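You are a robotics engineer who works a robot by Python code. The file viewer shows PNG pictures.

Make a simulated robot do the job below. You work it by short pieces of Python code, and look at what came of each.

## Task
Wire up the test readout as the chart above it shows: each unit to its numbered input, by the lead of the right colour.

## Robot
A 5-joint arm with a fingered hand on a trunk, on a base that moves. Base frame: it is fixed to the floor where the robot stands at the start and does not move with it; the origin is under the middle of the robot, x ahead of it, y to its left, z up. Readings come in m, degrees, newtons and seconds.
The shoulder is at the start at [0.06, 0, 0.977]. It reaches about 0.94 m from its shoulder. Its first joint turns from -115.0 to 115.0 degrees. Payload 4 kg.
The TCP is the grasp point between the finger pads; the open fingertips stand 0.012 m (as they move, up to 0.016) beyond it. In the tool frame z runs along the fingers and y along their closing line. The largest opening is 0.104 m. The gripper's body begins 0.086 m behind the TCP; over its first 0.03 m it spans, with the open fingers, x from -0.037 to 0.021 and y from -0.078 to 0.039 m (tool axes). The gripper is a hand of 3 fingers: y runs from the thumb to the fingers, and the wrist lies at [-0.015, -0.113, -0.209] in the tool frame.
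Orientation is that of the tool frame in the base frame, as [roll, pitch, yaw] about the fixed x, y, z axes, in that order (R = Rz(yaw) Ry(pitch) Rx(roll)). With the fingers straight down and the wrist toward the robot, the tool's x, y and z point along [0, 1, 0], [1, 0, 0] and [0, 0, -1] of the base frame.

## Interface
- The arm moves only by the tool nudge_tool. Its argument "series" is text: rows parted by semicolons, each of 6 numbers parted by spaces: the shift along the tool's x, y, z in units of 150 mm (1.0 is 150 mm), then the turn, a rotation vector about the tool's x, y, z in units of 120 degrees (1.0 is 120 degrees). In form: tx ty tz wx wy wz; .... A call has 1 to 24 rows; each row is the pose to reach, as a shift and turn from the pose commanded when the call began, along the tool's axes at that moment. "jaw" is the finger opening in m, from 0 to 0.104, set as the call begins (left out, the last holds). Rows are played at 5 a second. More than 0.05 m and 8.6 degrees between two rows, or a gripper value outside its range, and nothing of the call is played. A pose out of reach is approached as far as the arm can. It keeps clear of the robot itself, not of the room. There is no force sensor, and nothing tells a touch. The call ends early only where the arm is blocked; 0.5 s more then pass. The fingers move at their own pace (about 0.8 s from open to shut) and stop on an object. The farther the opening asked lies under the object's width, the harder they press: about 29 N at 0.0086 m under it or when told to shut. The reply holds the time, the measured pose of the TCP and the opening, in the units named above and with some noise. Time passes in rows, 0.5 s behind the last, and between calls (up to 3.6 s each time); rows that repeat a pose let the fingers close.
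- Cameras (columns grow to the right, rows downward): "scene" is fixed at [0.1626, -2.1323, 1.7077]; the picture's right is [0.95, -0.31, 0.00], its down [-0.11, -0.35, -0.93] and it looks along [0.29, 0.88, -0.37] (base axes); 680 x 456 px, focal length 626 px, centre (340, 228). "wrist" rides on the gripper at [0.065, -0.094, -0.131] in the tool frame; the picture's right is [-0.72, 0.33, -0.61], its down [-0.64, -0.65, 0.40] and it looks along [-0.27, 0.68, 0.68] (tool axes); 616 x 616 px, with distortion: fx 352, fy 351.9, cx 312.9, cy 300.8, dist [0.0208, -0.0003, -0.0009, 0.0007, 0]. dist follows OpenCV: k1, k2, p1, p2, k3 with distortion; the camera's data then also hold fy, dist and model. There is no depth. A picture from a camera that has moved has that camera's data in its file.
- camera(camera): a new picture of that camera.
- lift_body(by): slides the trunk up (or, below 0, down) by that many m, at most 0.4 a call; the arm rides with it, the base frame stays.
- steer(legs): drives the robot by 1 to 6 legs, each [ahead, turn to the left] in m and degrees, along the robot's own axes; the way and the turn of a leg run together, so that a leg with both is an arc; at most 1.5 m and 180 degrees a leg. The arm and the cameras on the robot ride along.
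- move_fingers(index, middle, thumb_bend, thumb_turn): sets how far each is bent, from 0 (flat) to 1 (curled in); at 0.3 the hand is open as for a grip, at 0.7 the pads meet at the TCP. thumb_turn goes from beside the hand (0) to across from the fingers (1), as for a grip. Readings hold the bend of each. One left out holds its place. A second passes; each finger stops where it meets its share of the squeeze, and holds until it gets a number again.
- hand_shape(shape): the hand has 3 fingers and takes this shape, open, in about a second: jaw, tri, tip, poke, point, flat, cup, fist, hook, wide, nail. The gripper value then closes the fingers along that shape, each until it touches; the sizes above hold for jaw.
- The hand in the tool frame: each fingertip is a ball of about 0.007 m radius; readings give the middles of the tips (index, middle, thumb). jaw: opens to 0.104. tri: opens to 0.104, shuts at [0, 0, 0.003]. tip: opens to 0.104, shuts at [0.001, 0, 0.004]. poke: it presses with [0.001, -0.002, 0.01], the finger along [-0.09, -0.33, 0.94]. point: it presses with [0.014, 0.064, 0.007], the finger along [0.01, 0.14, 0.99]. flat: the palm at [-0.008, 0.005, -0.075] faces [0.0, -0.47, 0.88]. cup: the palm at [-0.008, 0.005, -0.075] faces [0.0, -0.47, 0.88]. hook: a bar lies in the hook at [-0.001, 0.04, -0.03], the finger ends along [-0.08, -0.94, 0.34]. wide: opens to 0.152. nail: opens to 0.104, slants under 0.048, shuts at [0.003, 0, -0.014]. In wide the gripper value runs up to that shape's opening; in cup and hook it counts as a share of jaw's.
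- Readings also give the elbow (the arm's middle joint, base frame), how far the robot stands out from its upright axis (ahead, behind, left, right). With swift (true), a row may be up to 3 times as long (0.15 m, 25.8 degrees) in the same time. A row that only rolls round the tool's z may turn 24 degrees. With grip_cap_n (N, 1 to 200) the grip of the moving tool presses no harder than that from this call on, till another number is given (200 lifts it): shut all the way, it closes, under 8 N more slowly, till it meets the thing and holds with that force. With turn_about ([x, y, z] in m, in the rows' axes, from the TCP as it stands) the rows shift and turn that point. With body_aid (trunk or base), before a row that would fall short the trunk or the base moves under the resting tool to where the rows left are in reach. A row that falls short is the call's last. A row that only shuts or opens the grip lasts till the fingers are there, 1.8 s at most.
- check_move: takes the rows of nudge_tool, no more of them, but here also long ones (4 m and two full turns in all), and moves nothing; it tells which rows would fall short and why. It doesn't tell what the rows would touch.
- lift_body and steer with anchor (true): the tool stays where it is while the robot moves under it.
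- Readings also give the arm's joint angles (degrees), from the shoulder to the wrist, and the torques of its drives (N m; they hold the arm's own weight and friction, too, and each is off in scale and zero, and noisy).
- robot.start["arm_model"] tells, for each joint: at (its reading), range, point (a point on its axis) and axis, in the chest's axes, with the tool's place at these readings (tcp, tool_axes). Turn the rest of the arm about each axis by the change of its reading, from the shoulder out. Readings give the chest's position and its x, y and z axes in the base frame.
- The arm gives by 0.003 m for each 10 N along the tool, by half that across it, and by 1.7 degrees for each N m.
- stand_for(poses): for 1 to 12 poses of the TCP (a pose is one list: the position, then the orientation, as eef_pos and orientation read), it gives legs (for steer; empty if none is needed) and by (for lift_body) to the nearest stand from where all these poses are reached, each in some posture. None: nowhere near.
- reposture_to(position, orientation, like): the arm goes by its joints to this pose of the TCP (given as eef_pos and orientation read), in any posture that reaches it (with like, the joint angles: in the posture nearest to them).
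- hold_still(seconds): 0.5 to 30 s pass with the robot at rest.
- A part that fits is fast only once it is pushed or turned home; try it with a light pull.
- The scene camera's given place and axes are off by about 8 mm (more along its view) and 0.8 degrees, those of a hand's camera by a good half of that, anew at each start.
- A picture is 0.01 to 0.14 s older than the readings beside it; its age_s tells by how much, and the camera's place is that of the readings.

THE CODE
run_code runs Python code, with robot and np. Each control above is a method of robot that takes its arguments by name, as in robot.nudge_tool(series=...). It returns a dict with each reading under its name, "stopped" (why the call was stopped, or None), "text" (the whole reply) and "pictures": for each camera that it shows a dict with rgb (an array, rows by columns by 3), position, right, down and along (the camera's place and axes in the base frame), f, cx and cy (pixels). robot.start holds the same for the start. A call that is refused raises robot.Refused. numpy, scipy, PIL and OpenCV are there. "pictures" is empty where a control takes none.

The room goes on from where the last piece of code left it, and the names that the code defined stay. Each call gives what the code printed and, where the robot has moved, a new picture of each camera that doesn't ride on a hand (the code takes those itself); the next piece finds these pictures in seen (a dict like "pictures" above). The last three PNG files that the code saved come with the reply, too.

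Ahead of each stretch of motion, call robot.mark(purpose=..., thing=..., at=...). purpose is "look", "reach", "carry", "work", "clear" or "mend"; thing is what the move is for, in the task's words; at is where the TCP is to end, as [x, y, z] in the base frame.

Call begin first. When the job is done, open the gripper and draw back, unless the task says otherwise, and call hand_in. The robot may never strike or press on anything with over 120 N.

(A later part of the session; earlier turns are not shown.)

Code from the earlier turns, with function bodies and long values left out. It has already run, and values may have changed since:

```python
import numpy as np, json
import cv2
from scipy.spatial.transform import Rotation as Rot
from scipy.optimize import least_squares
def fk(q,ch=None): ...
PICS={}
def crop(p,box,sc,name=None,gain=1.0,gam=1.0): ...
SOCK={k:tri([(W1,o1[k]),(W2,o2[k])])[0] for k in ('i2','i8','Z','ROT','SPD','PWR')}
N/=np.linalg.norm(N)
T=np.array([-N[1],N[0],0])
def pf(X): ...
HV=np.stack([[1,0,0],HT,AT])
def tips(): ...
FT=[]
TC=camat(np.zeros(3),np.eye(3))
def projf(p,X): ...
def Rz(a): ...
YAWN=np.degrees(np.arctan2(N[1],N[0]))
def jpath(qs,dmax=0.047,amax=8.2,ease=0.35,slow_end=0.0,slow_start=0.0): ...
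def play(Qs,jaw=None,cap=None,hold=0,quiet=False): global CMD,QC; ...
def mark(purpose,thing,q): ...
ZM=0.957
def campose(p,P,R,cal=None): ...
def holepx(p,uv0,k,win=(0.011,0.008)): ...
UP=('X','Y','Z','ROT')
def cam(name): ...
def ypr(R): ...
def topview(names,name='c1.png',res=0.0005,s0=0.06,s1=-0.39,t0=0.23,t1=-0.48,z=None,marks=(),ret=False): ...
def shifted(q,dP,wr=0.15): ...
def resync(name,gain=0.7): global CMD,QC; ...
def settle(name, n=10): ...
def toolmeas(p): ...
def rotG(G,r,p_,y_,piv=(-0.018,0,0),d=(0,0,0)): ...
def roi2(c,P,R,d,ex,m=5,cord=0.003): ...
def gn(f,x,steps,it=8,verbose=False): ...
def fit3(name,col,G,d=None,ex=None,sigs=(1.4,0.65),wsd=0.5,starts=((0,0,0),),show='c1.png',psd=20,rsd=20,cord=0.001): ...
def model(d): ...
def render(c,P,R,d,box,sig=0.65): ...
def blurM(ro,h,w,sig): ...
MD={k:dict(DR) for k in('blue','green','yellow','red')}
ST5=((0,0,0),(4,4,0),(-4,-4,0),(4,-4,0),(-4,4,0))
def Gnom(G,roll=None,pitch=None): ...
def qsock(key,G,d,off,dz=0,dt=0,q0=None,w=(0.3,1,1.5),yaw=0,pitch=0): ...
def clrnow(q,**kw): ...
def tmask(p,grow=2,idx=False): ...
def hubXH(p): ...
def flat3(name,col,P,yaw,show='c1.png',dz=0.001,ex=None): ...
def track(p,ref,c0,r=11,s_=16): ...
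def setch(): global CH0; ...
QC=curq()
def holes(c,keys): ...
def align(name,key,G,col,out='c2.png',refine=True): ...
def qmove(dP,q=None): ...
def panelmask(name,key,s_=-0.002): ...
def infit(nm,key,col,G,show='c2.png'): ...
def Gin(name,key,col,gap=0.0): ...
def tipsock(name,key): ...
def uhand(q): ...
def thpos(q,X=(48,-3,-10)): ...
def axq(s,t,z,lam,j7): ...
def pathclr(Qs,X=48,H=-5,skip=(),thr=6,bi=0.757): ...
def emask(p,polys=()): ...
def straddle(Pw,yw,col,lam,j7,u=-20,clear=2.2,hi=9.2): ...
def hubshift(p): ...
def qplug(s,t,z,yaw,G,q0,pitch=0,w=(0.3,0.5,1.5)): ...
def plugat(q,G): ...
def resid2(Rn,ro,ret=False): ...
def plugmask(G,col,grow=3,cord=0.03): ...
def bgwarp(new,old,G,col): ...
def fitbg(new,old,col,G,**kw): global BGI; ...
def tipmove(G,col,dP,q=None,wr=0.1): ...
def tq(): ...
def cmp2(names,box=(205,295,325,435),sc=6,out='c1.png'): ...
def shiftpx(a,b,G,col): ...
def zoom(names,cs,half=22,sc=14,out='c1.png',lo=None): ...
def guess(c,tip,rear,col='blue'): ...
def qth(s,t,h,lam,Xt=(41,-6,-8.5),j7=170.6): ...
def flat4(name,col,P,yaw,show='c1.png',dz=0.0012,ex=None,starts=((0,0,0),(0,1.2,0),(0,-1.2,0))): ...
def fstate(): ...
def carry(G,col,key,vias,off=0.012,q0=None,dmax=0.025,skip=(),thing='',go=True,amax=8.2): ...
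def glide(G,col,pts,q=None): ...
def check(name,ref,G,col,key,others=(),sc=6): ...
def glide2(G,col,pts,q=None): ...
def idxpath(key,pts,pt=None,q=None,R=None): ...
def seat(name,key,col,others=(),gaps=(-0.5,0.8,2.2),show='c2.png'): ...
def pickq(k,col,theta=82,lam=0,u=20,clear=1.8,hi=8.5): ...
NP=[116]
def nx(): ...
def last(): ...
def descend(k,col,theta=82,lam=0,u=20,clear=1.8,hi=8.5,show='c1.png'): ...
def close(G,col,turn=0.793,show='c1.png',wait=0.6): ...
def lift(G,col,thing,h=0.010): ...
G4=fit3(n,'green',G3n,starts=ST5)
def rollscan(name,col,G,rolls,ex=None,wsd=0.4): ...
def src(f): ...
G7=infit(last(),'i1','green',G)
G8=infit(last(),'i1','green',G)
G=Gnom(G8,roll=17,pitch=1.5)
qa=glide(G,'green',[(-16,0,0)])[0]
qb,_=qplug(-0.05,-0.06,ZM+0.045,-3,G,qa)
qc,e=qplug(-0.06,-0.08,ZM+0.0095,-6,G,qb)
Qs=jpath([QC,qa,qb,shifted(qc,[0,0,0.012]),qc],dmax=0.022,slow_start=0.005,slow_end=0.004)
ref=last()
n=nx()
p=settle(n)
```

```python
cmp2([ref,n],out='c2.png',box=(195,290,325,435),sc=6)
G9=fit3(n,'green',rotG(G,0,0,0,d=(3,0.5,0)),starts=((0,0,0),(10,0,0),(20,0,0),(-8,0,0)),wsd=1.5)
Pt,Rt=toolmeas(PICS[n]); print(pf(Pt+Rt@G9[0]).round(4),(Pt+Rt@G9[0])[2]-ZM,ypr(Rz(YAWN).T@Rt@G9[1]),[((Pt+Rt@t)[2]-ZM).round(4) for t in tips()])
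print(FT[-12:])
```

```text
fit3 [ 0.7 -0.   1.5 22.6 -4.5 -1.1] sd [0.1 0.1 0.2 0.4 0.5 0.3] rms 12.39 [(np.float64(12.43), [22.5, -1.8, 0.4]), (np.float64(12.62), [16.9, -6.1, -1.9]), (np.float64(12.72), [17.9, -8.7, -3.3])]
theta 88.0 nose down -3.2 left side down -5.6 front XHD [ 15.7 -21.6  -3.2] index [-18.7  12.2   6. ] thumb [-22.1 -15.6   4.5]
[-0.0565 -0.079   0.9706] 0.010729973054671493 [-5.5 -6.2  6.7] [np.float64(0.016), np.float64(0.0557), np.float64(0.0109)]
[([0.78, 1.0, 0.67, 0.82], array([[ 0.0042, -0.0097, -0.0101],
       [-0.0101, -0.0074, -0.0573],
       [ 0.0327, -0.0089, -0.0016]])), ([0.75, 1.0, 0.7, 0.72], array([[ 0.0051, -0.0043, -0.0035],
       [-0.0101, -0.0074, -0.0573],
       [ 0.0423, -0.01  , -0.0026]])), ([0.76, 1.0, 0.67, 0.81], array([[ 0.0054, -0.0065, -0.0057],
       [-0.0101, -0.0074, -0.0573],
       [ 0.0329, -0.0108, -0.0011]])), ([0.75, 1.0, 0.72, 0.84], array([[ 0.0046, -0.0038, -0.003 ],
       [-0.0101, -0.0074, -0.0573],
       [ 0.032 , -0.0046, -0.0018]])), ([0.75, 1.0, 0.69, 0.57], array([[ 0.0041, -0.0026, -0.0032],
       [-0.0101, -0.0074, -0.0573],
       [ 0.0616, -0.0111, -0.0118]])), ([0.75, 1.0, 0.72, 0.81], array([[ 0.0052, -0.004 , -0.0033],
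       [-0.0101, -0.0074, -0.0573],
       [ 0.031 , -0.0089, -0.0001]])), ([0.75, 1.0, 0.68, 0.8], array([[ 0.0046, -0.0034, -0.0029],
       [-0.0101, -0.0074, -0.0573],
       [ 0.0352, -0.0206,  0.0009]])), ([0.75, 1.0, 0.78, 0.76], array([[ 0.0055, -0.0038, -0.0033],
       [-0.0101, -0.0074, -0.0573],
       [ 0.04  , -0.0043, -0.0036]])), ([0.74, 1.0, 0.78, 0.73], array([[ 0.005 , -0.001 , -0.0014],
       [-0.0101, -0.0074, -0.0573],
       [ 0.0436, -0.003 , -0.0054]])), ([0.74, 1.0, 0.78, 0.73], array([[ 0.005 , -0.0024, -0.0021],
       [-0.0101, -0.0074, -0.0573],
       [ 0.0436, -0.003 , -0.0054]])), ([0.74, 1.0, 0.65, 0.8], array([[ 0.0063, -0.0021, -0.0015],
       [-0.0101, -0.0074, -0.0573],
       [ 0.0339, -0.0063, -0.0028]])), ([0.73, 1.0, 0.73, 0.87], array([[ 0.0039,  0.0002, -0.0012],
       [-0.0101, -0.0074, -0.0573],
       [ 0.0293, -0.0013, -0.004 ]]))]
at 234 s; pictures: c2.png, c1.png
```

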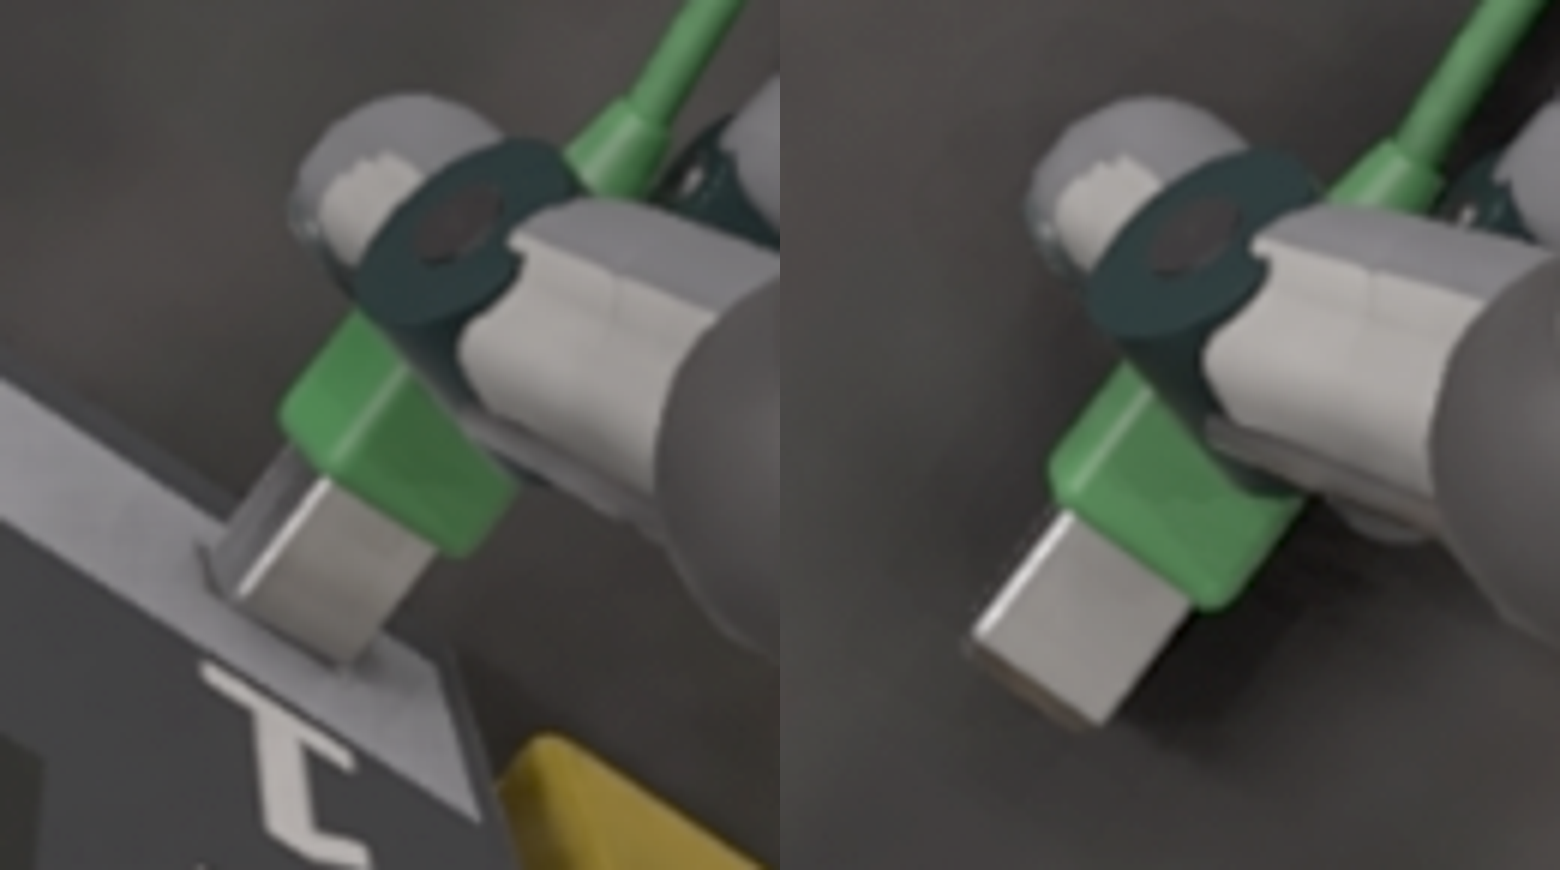

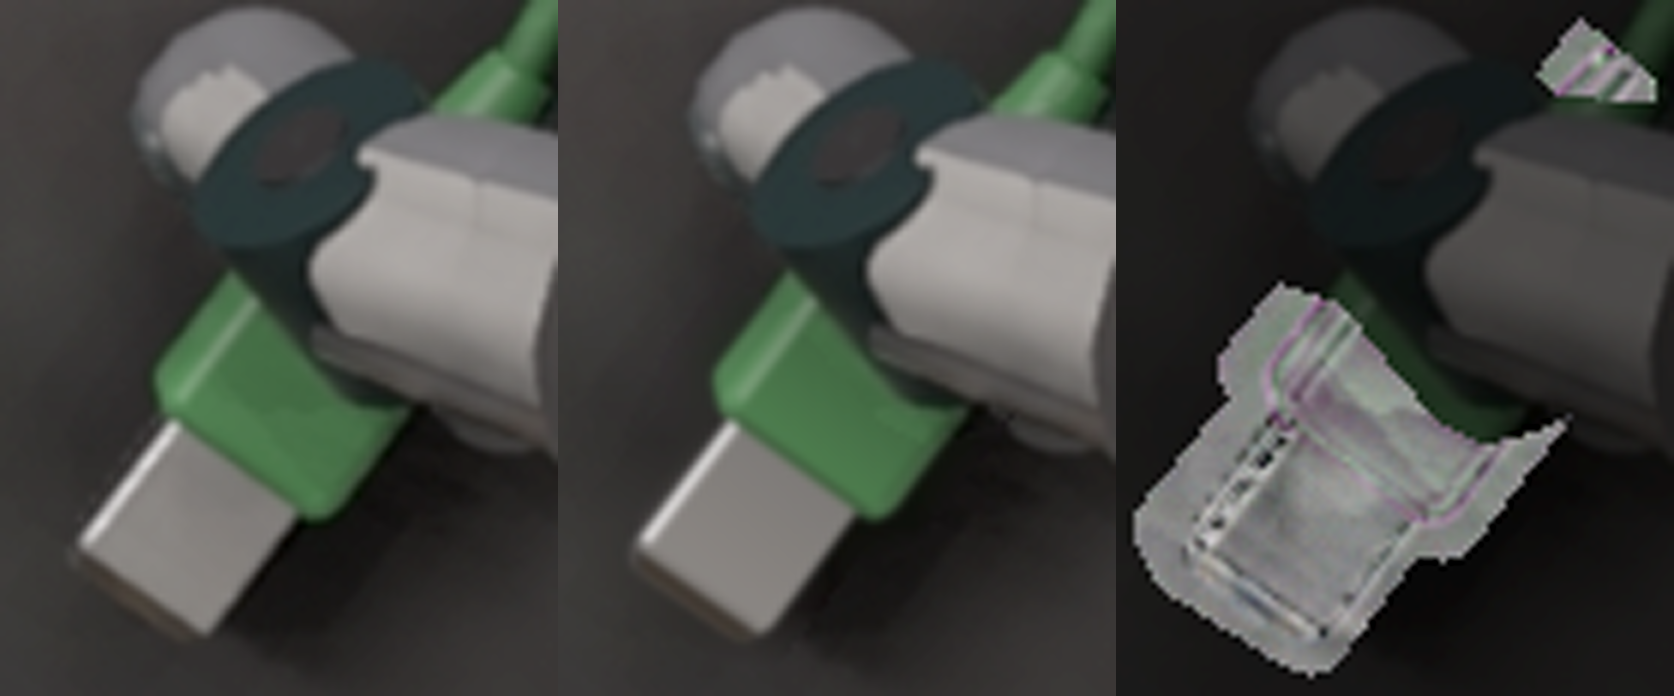

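```python
resync(last()); G10=lift(G9,'green','green lead plug',0.010)
o=rollscan(last(),'green',G10,[-12,-9,-6,-3,0,3,6,9],wsd=1.0)
```

```text
t 235.5 rows 4 stopped None | err mm [ 0.  -0.7  0.1] deg [-0.01  0.13  0.09] | q [ -14.5   49.1   88.    39.7 -158.1] gap 0.0125
([0.76, 1.0, 0.73, 0.86], [[4.8, -2.2, -9.3], [32.4, 0.0, -4.9]])
hub [30.4 -6.3] slip [[-0.0, 0.1], [0.0, 0.0]]
fit3 [-0.   0.1  0.2  0.3  0.3 -0.2] sd [0.1 0.1 0.2 0.4 0.6 0.1] rms 12.58 [(np.float64(12.58), [0.9, 1.3, 0.2]), (np.float64(12.83), [-5.3, -0.2, -0.2])]
theta 88.2 nose down -2.8 left side down -5.8 front XHD [ 15.7 -21.6  -3.2] index [-18.7  12.1   5.8] thumb [-22.  -15.7   4.3]
-12 66066 [-0.   0.2  0.1  0.5  0.6]
-9 22446 [-0.   0.1  0.3  1.2  0.5]
-6 0 [-0.  -0.   0.2  0.3  0.1]
-3 27679 [-0.1 -0.1  0.4  1.1 -0.1]
0 42563 [-0.   0.  -0.   0.1  0.1]
3 71555 [-0.1 -0.3  0.5 -0.1 -0.3]
6 140752 [ 0.  -0.2 -0.1 -1.5 -1. ]
9 384418 [ 0.1  0.4 -1.1 -0.3 -0.3]
at 235 s; pictures: scene, c1.png, c2.png
```

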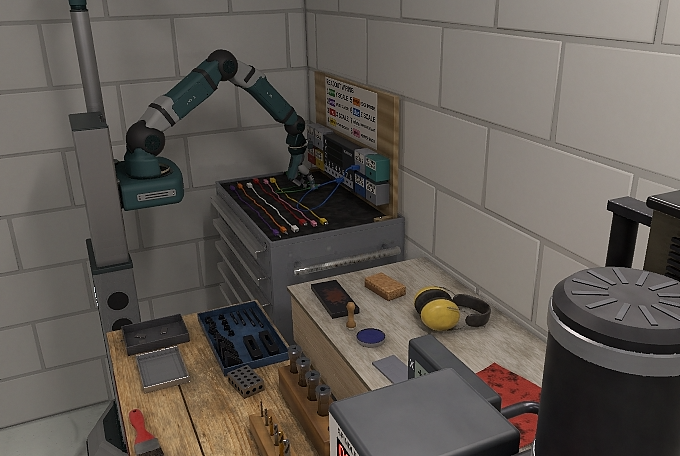

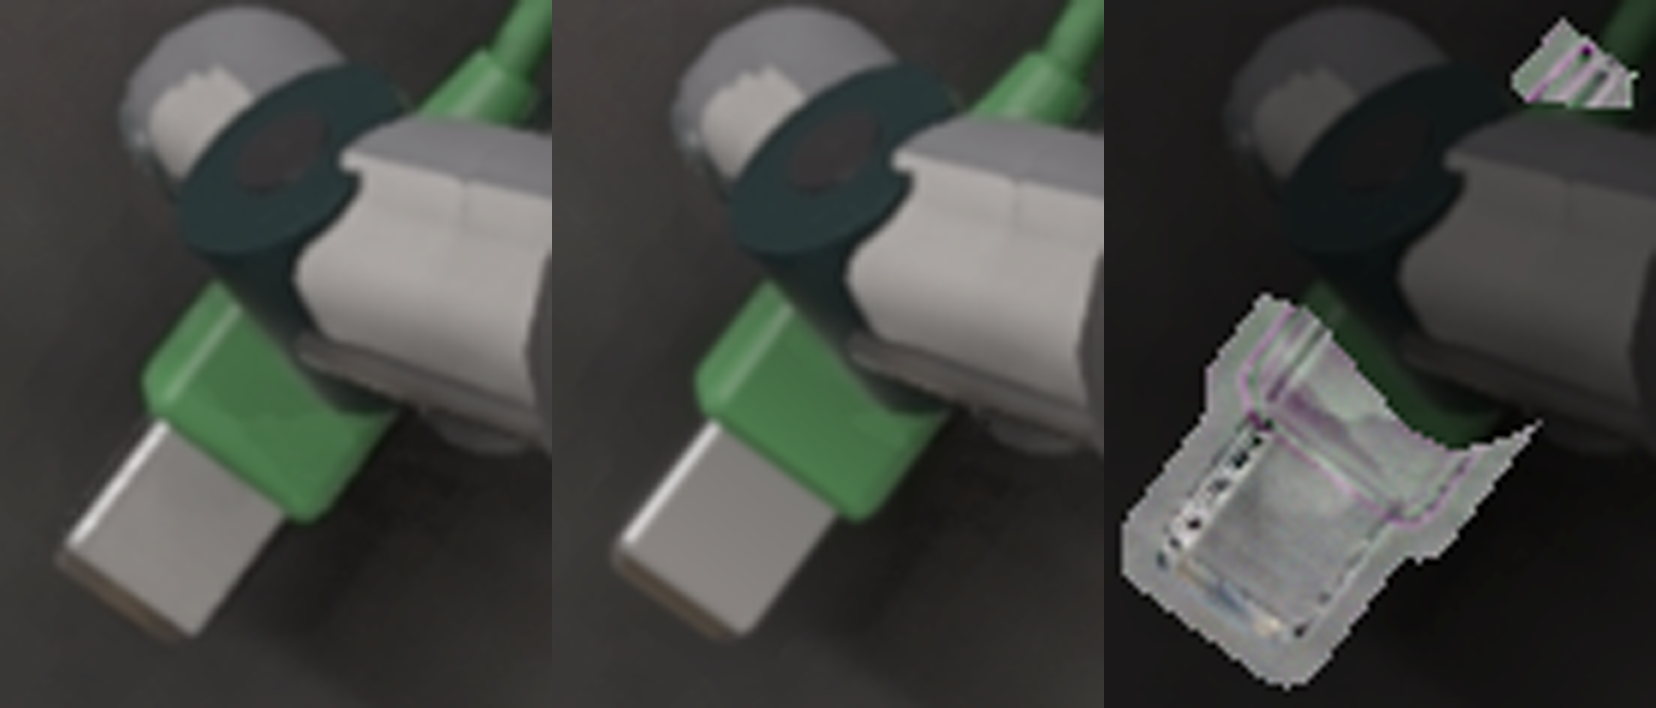

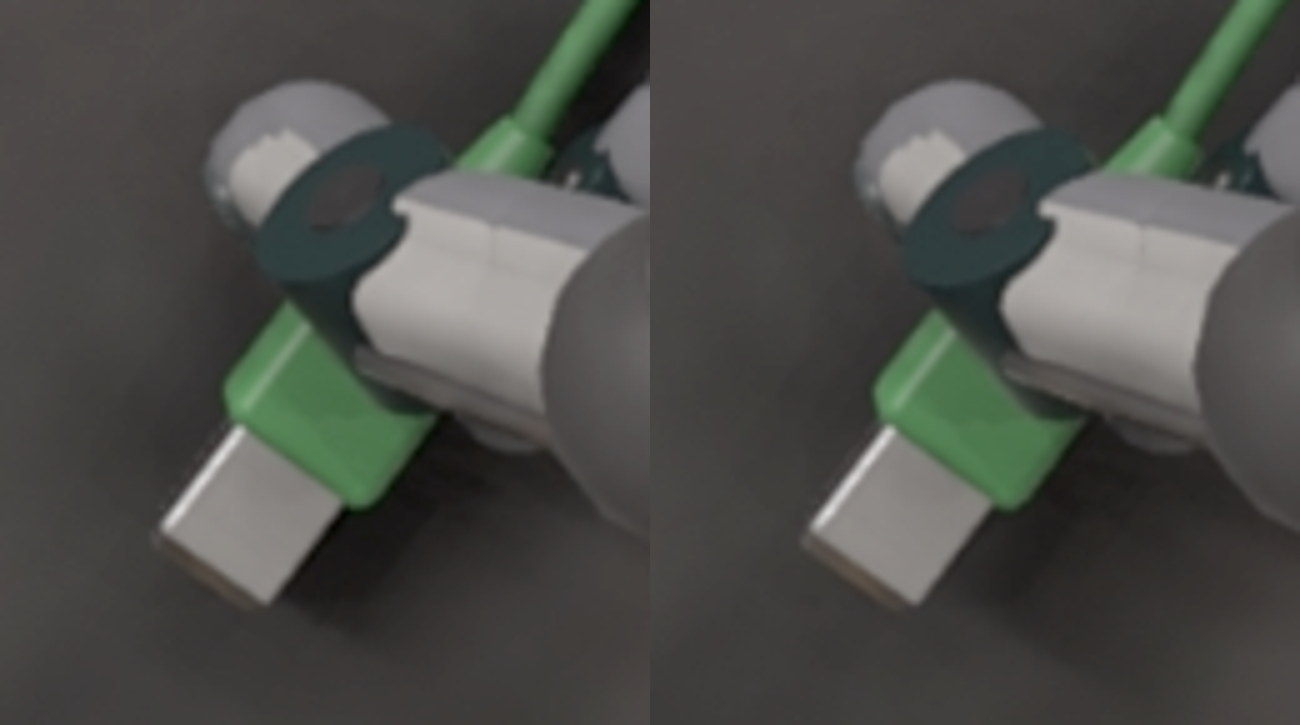

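```python
G=Gnom(G10,roll=-5); ref=last()
Qs=carry(G,'green','i1',[(-0.045,-0.055,1.015,-2)],off=0.009,dmax=0.02,thing='green lead plug to input 1')
n=nx(); p=settle(n); print(tq(),hubXH(p),shiftpx(ref,n,G,'green')); G11=infit(n,'i1','green',G); holes(cam(n),['i1','i2','i3','HND'])
```

```text
(-0.045, -0.055, 1.015, -2) [ -16.3   51.1   76.5   56.  -159.7] [ 3.9  0.5 -0. ]
i1 [ -17.4   53.9   68.3   60.9 -160.7] [ 4.1  0.1 -0. ]
6 []
t 236.9 rows 6 stopped None | err mm [ 0.5 -0.9 -0.2] deg [ 0.14 -0.35  0.03] | q [ -17.3   53.7   68.7   60.4 -160.8] gap 0.0125
([0.76, 1.0, 0.73, 0.86], [[4.8, -2.2, -9.3], [32.4, 0.0, -4.9]])
[  1.09 -24.26  -7.    -0.26  -0.25] [30.4 -6.3] [[0.2, -0.2], [0.1, 0.0]]
fit3 [ 0.   0.   0.2  1.  -0.3  0. ] sd [0.1 0.1 0.2 0.4 0.6 0.1] rms 12.38 []
theta 88.2 nose down -3.2 left side down -6.0 front XHD [ 15.7 -21.6  -3.5] index [-18.7  12.1   5.6] thumb [-22.1 -15.7   4.2]
tip - socket (s,t,z) mm [-8.3 -0.8  0.4] plug ypr [-0.  -0.6  5.2]
i1 [224.2 420.2] [ 1.86 -0.77] [ 1.3 -2.9 13.1  8.2]
i2 [165.6 381.9] [ 1.72 -0.62] [ 0.6 -2.4  7.2  8.4]
i3 [ 99.9 339.3] [ 1.79 -0.9 ] [-0.  -2.7 13.2  8.4]
HND [337.  494.6] [ 1.53 -0.4 ] [ 2.2 -2.3 13.9  5.4]
at 237 s; pictures: scene, c2.png
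```

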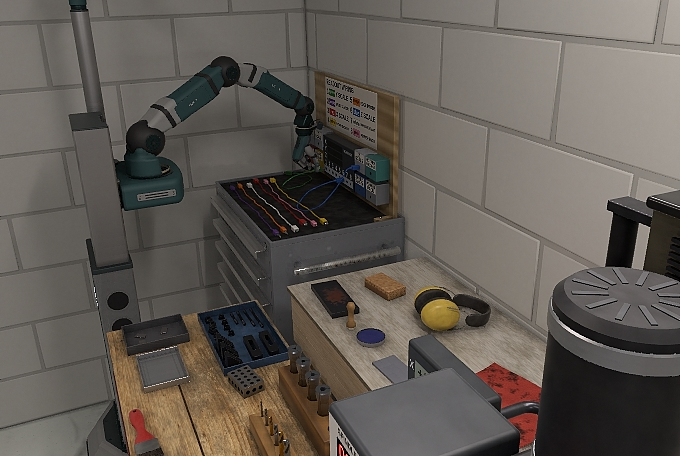

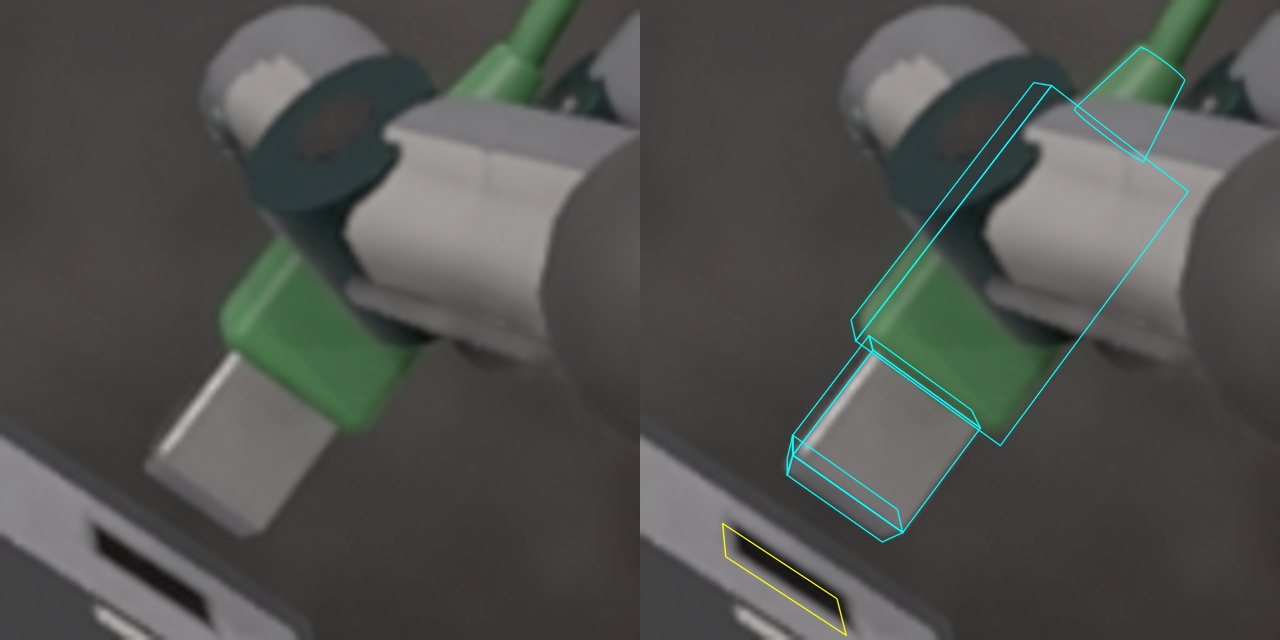

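```python
HOFF={}
def pnp(name,keys,sd=(0.6,0.6,0.6),rsd=0.15,store=True):
    "tool pose corrected by the holes seen in the picture"
    p=PICS[name]; Pt,Rt=toolmeas(p); c=campose(p,Pt,Rt); obs=[holepx(c,projf(c,SOCK[k])[0],k)[0] for k in keys]
    po=lambda x:(Pt+(x[0]*N+x[1]*T+[0,0,x[2]])/1000,Rot.from_rotvec(x[3:],degrees=True).as_matrix()@Rt)
    def f(x): return np.r_[(projf(campose(p,*po(x)),np.array([SOCK[k] for k in keys]))-obs).ravel()/0.2,x[:3]/sd,x[3:]/rsd]
    r=least_squares(f,np.zeros(6)); print('pnp',r.x.round(2),'res px',(r.fun[:-6]*0.2).round(2))
    if store: p['tm']=po(r.x); p['tp']=p['tm']
    return po(r.x)
def facemask(nm,key):
    c=cam(nm); S=SOCK[key]; lo=-.024 if key not in UP else -.104
    Q=np.array([S+a*T+[0,0,b] for a,b in((-.04,lo),(.04,lo),(.04,.06),(-.04,.06))]); M=np.zeros((616,616),np.uint8); cv2.fillPoly(M,[np.round(projf(c,Q)).astype(np.int32)],1); return M
def depthscan(name,col,G,ds=(-2,-1,0,1,2,3,4),ex=None):
    "cost of the fit with the plug moved toward the camera by ds mm"
    c=dict(TC); c['rgb']=PICS[name]['rgb']; d=MD[col]; ex=tmask(PICS[name],1) if ex is None else ex; ro=roi2(c,*G,d,ex,m=5,cord=0.001); out=[]
    C=G[0]-G[1][:,0]*0.01; ray=(TC['position']-C)/np.linalg.norm(TC['position']-C)
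    for a in ds:
        G0=(G[0]+ray*a/1000,G[1]); po=lambda x:rotG(G0,x[2],x[3],x[4],d=(x[0],x[1],0),piv=(-0.01,0,0))
        x,cost,sd=gn(lambda x:np.r_[resid2(render(c,*po(x),d,ro['box'],0.65),ro),x/np.array([4,4,5,5,20])*40],np.zeros(5),[.2,.2,.8,.8,.5],it=10); out.append((a,cost,x,po(x)))
    m=min(o[1] for o in out)
    for a,cost,x,g in out: print(a,round(cost-m),x.round(1),'tip XHD',(HV@(g[0]+g[1][:,0]*d['Ln'])*1000).round(1))
    return out
n=last(); pnp(n,['i1','i2','i3','HND']); align(n,'i1',G11,'green')
for nm in (n,'w%d'%(NP[0]-1)): o=depthscan(nm,'green',G11,ex=tmask(PICS[nm],1)|facemask(nm,'i1'))
print('earlier, light grip'); o=depthscan('w128','green',Gnom(G4,roll=9),ex=tmask(PICS['w128'],1)|facemask('w128','i1'))
```

```text
pnp [ 0.71 -0.37 -0.36  0.01  0.02  0.03] res px [-0.16  0.13  0.04 -0.11  0.04  0.05  0.04 -0.06]
tip - socket (s,t,z) mm [-7.6 -1.1  0.1] plug ypr [ 0.  -0.5  5.2]
-2 9153 [ 0.2 -0.1  0.2 -0.7  0. ] tip XHD [ 14.8 -34.7  -2.6]
-1 3438 [ 0.1 -0.   0.1 -0.3  0. ] tip XHD [ 15.  -34.6  -3.4]
0 0 [0. 0. 0. 0. 0.] tip XHD [ 15.3 -34.4  -4.2]
1 2333 [-0.1  0.  -0.1  0.2  0. ] tip XHD [ 15.5 -34.2  -5.1]
2 6375 [-0.1  0.1  0.2  0.3 -0. ] tip XHD [ 15.7 -34.1  -6. ]
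3 14793 [-0.2  0.1 -0.   0.1  0. ] tip XHD [ 16.  -33.9  -7. ]
4 19991 [-0.3  0.1  0.2  1.2  0.1] tip XHD [ 16.1 -33.7  -7.6]
-2 13507 [ 0.1 -0.1 -0.  -0.3 -0. ] tip XHD [ 14.8 -34.7  -2.4]
-1 6405 [ 0.  -0.1  0.1  0.2 -0. ] tip XHD [ 15.  -34.5  -3.1]
0 0 [-0.1 -0.1  0.1  1.   0.2] tip XHD [ 15.2 -34.3  -3.8]
1 615 [-0.2 -0.  -0.3  1.4  0.1] tip XHD [ 15.5 -34.2  -4.6]
2 5787 [-0.3  0.  -0.6  1.8  0.1] tip XHD [ 15.7 -34.   -5.4]
3 21268 [-0.1  0.   0.3 -1.2 -0.2] tip XHD [ 16.2 -34.   -7.5]
4 28057 [-0.1  0.1  0.2 -1.6 -0.4] tip XHD [ 16.5 -33.9  -8.7]
earlier, light grip
-2 13551 [ 0.2 -0.2  1.5 -1.4 -0.2] tip XHD [ 16.5 -33.2   2.5]
-1 6477 [ 0.1 -0.1  1.4 -1.  -0.1] tip XHD [ 16.7 -33.    1.7]
0 3048 [-0.  -0.1  1.4 -0.2  0.3] tip XHD [ 16.9 -32.8   1.1]
1 0 [-0.  -0.1  1.3 -0.   0.2] tip XHD [ 17.2 -32.7   0.2]
2 2611 [-0.2 -0.1  0.7  0.9  0.5] tip XHD [ 17.4 -32.5  -0.4]
3 3040 [-0.2 -0.1  0.9  1.5  0.8] tip XHD [ 17.6 -32.3  -1.1]
4 9928 [-0.3 -0.1  0.7  1.8  0.8] tip XHD [ 17.8 -32.1  -2. ]
at 237 s; pictures: c2.png
```

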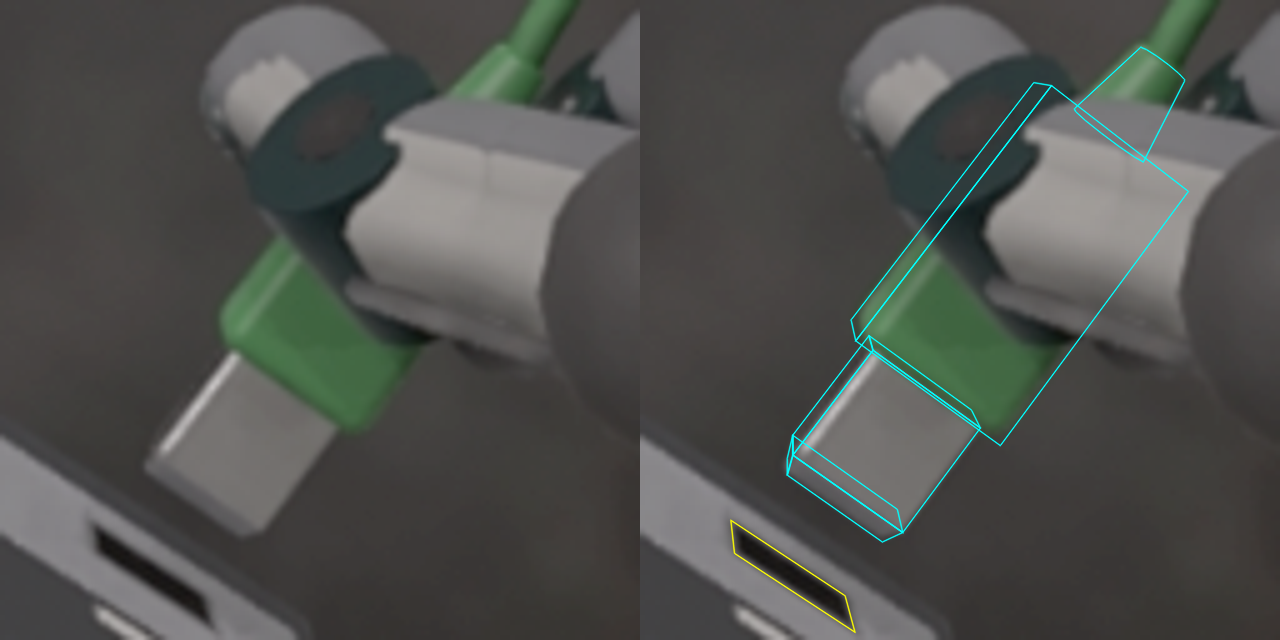

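```python
G=G11; ref=last(); Qs=glide(G,'green',[(2.5,0.8,-0.1),(5.3,1.1,-0.2),(7.2,1.1,-0.2),(8.8,1.1,-0.2),(10.2,1.1,-0.2)])
mark('work','green lead plug into input 1',Qs[-1]); play(Qs); n=nx(); check(n,ref,G,'green','i1',[]); pnp(n,['i2','i3','HND']); G12=infit(n,'i1','green',G)
```

```text
t 238.4 rows 5 stopped None | err mm [-0.3 -0.4  1.1] deg [ 0.17 -0.39  0.03] | q [ -17.2   55.3   65.5   61.8 -160.9] gap 0.0126
tq [  1.11 -24.27  -7.55  -0.19  -0.2 ] hub [30.5 -6.3] slip [[0.0, 0.0], [-0.0, -0.2]] ([0.76, 1.0, 0.73, 0.86], [[4.8, -2.2, -9.3], [32.4, 0.0, -4.9]])
tip-socket without slip [1.  1.  0.7]
pnp [ 0.55 -0.5  -0.23  0.    0.01 -0.  ] res px [-0.01 -0.08 -0.01  0.07 -0.03  0.01]
fit3 [-0.  -0.   0.   0.1  0.9 -0.2] sd [0.1 0.1 0.3 0.5 1.  0.2] rms 14.79 []
theta 88.3 nose down -2.2 left side down -6.1 front XHD [ 15.7 -21.6  -3.2] index [-18.9  12.2   5.5] thumb [-22.1 -15.6   4.2]
tip - socket (s,t,z) mm [ 1.5  0.4 -0. ] plug ypr [-0.1  0.3  5.4]
at 238 s; pictures: scene, c1.png, c2.png
```

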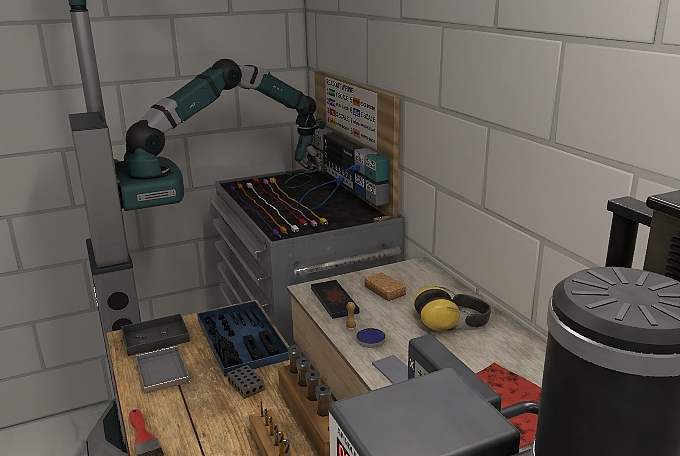

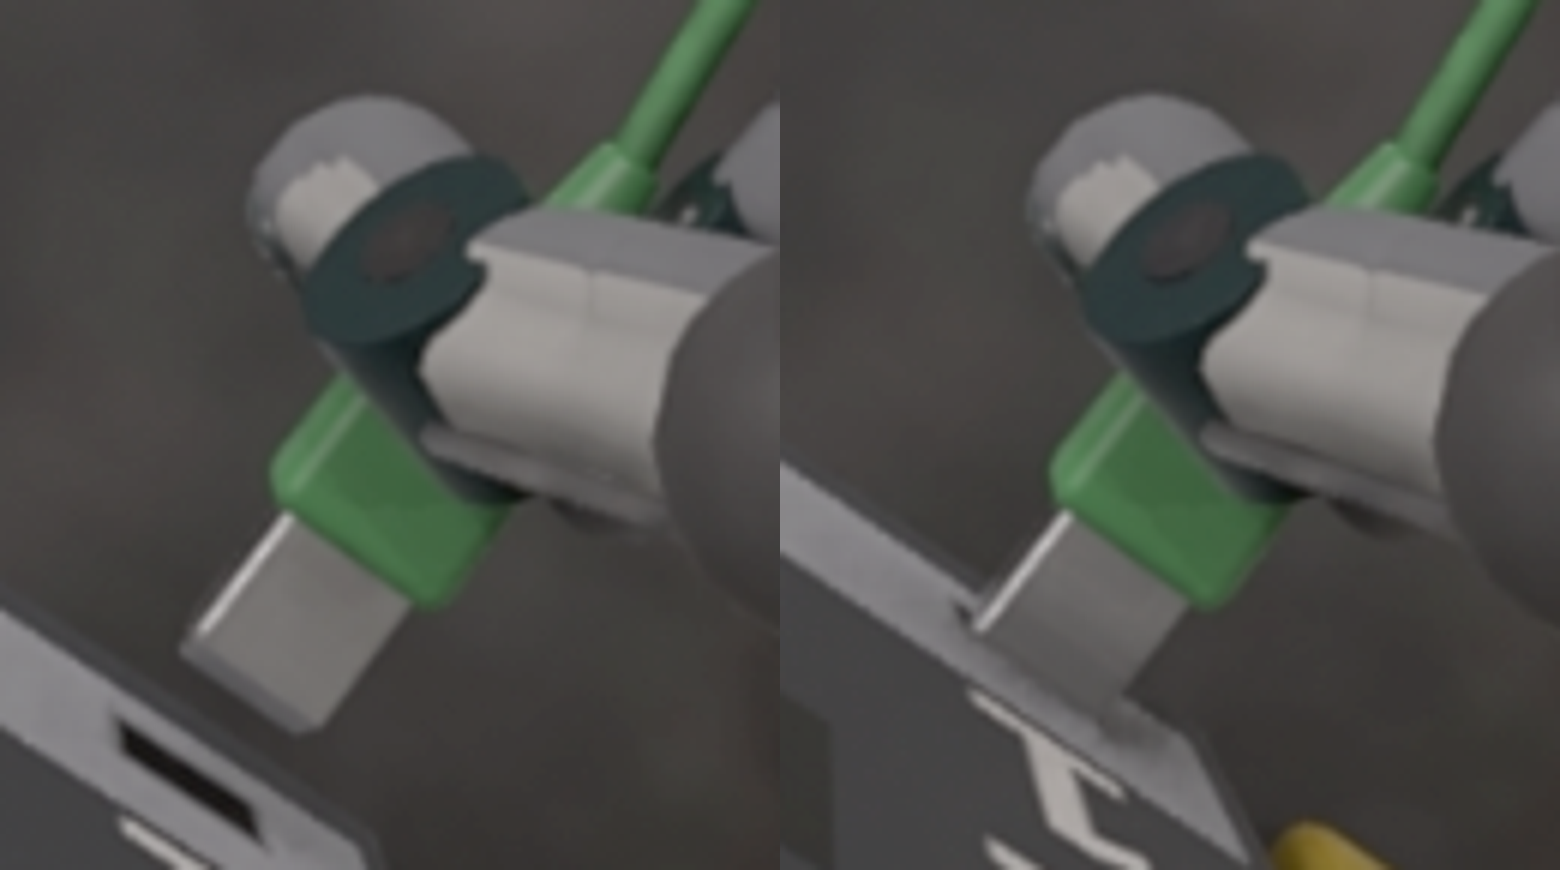

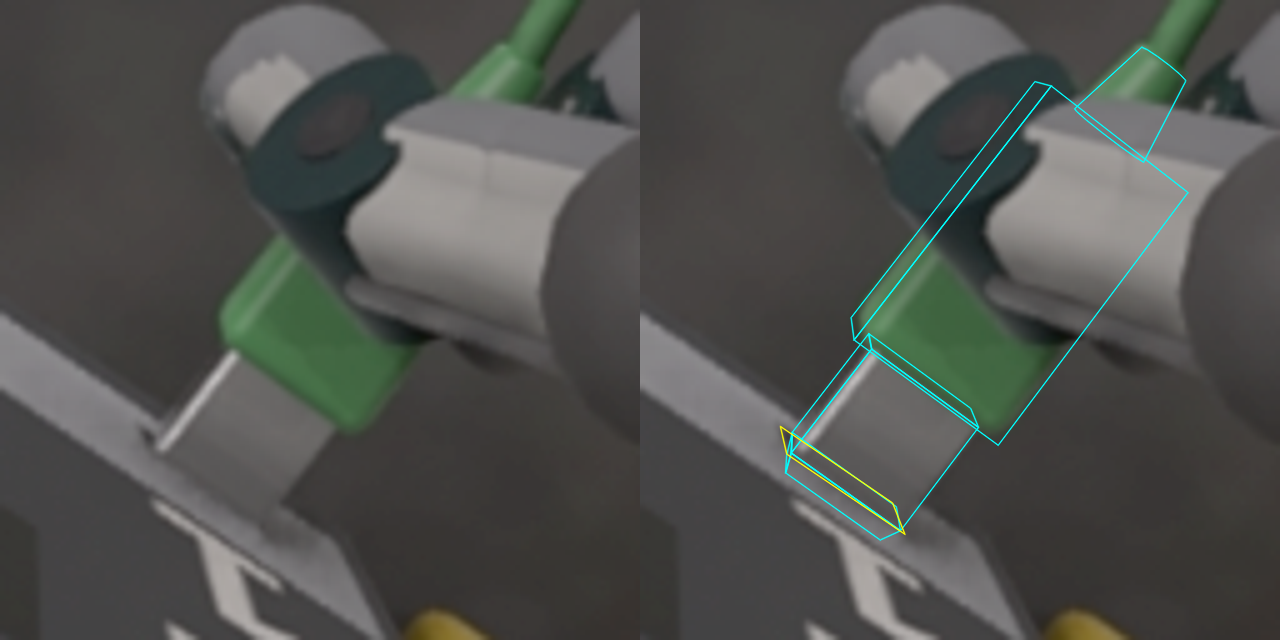

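```python
G=G12; ref=last(); Qs=glide(G,'green',[(1.5,-0.3,0),(3.2,-0.3,0),(5,-0.3,0),(6.8,-0.3,0)]); print(pathclr(Qs+glide(G,'green',[(12,0,0)]),32,0,thr=10))
play(Qs); n=nx(); check(n,ref,G,'green','i1',[]); pnp(n,['i2','i3','HND']); G13=infit(n,'i1','green',G)
```

```text
[(5.7, 'th3', 'units', 4)]
t 239.6 rows 4 stopped None | err mm [-1.3 -0.3  0.7] deg [ 0.22 -0.49 -0.12] | q [ -17.    56.3   63.6   62.7 -161. ] gap 0.0129
settled after 5
tq [  2.26 -23.19  -7.86  -0.65  -0.29] hub [32.7 -3.4] slip [[-6.8, -0.7], [-0.0, 0.0]] ([0.75, 1.0, 0.75, 0.86], [[4.9, -0.8, -4.7], [31.9, 2.5, -4.5]])
tip-socket without slip [7.3 1.  0.7]
pnp [-0.31  3.47  0.51 -3.46 -0.39 -0.26] res px [ 6.62  5.28 -4.38 -3.91 -2.11 -1.22]
fit3 [-5.2 -4.4 -0.1 -7.8 -6.7  8. ] sd [0.1 0.1 0.3 0.5 0.9 0.2] rms 15.32 []
theta 81.0 nose down -9.8 left side down 1.9 front XHD [ 18.  -16.2  -4.8] index [-12.9  15.3   2.7] thumb [-20.4 -10.9   2.9]
tip - socket (s,t,z) mm [1.2 4.3 5.7] plug ypr [ 7.3 -6.8 -5.8]
at 240 s; pictures: scene, c1.png, c2.png
```

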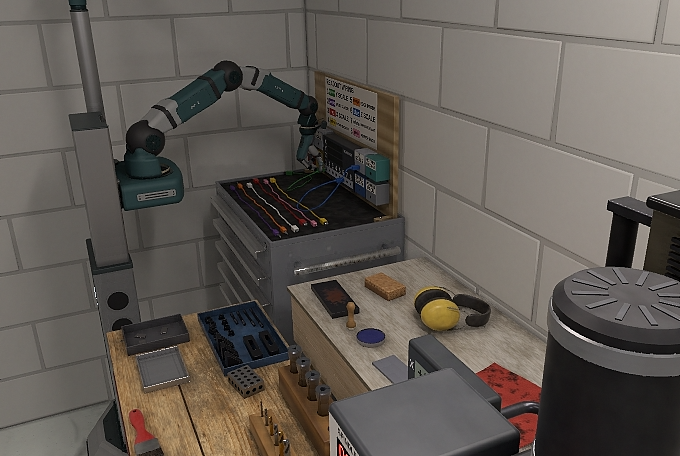

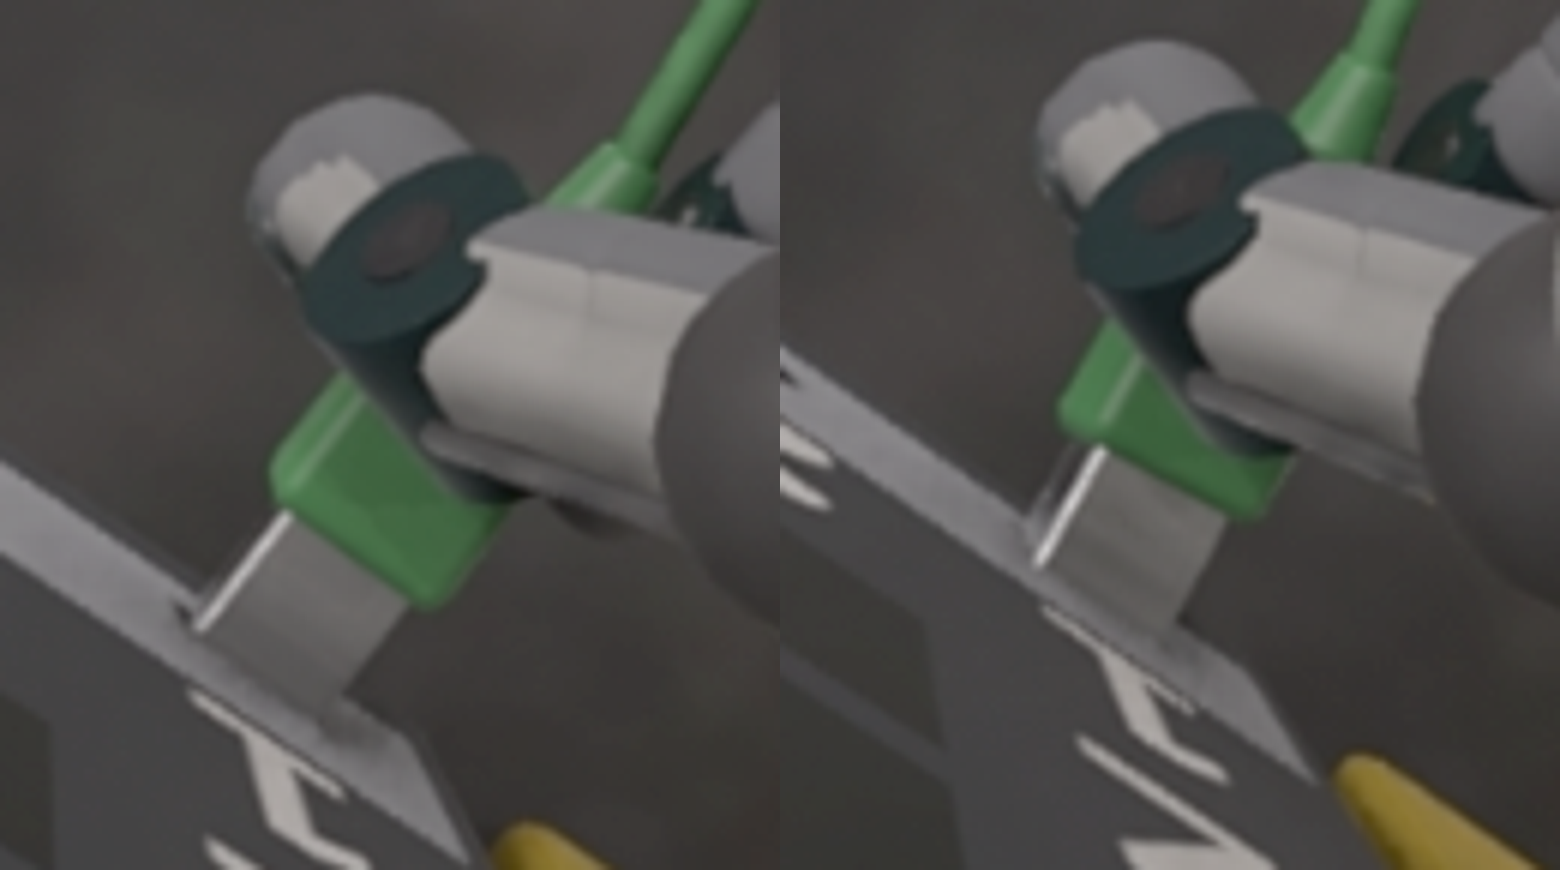

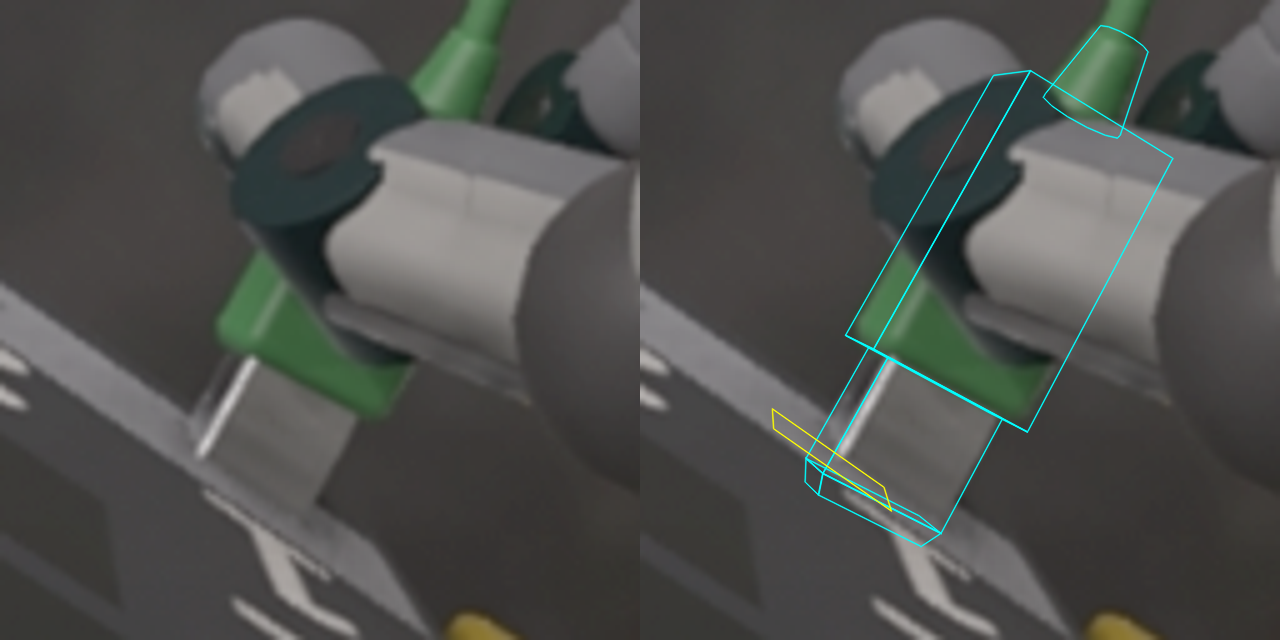

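```python
n=last(); PICS[n].pop('tm',None); PICS[n].pop('tp',None); holes(cam(n),['i2','i3','i4']); pnp(n,['i2','i3'])
G13=fit3(n,'green',G13,ex=tmask(PICS[n],1)|facemask(n,'i1'),starts=ST5,wsd=1.0,psd=6,rsd=6); align(n,'i1',G13,'green')
crop(PICS[n],(60,250,380,520),4.5,'c3.png',gam=0.7)
```

```text
i2 [185.9 349.5] [-13.41 -10.01] [-7.  -1.7 11.3  8.4]
i3 [122.7 306. ] [-0.86 -0.17] [-0.2  0.9 20.6  9.7]
i4 [ 51.1 256.9] [-0.66 -0.06] [ 0.1  0.8 21.2  9.6]
pnp [-2.54  4.65 15.59 -1.24 -0.6  -0.11] res px [ 3.85  3.2  -3.18 -2.98]
fit3 [ 0.1  0.2 -1.  -0.6 -1.7 -0.5] sd [0.1 0.1 0.4 0.5 0.7 0.2] rms 15.20 [(np.float64(15.21), [-0.1, -0.8, -0.2]), (np.float64(15.21), [-0.8, -1.6, -0.5]), (np.float64(15.25), [0.5, -3.7, -0.8]), (np.float64(15.32), [-4.8, -3.3, -0.2])]
theta 81.4 nose down -11.5 left side down 2.4 front XHD [ 17.9 -16.3  -4.4] index [-13.1  15.1   3.7] thumb [-20.3 -11.2   3.8]
tip - socket (s,t,z) mm [-0.9  5.3 20.3] plug ypr [ 6.8 -9.3 -4.2]
at 240 s; pictures: c1.png, c2.png, c3.png
```

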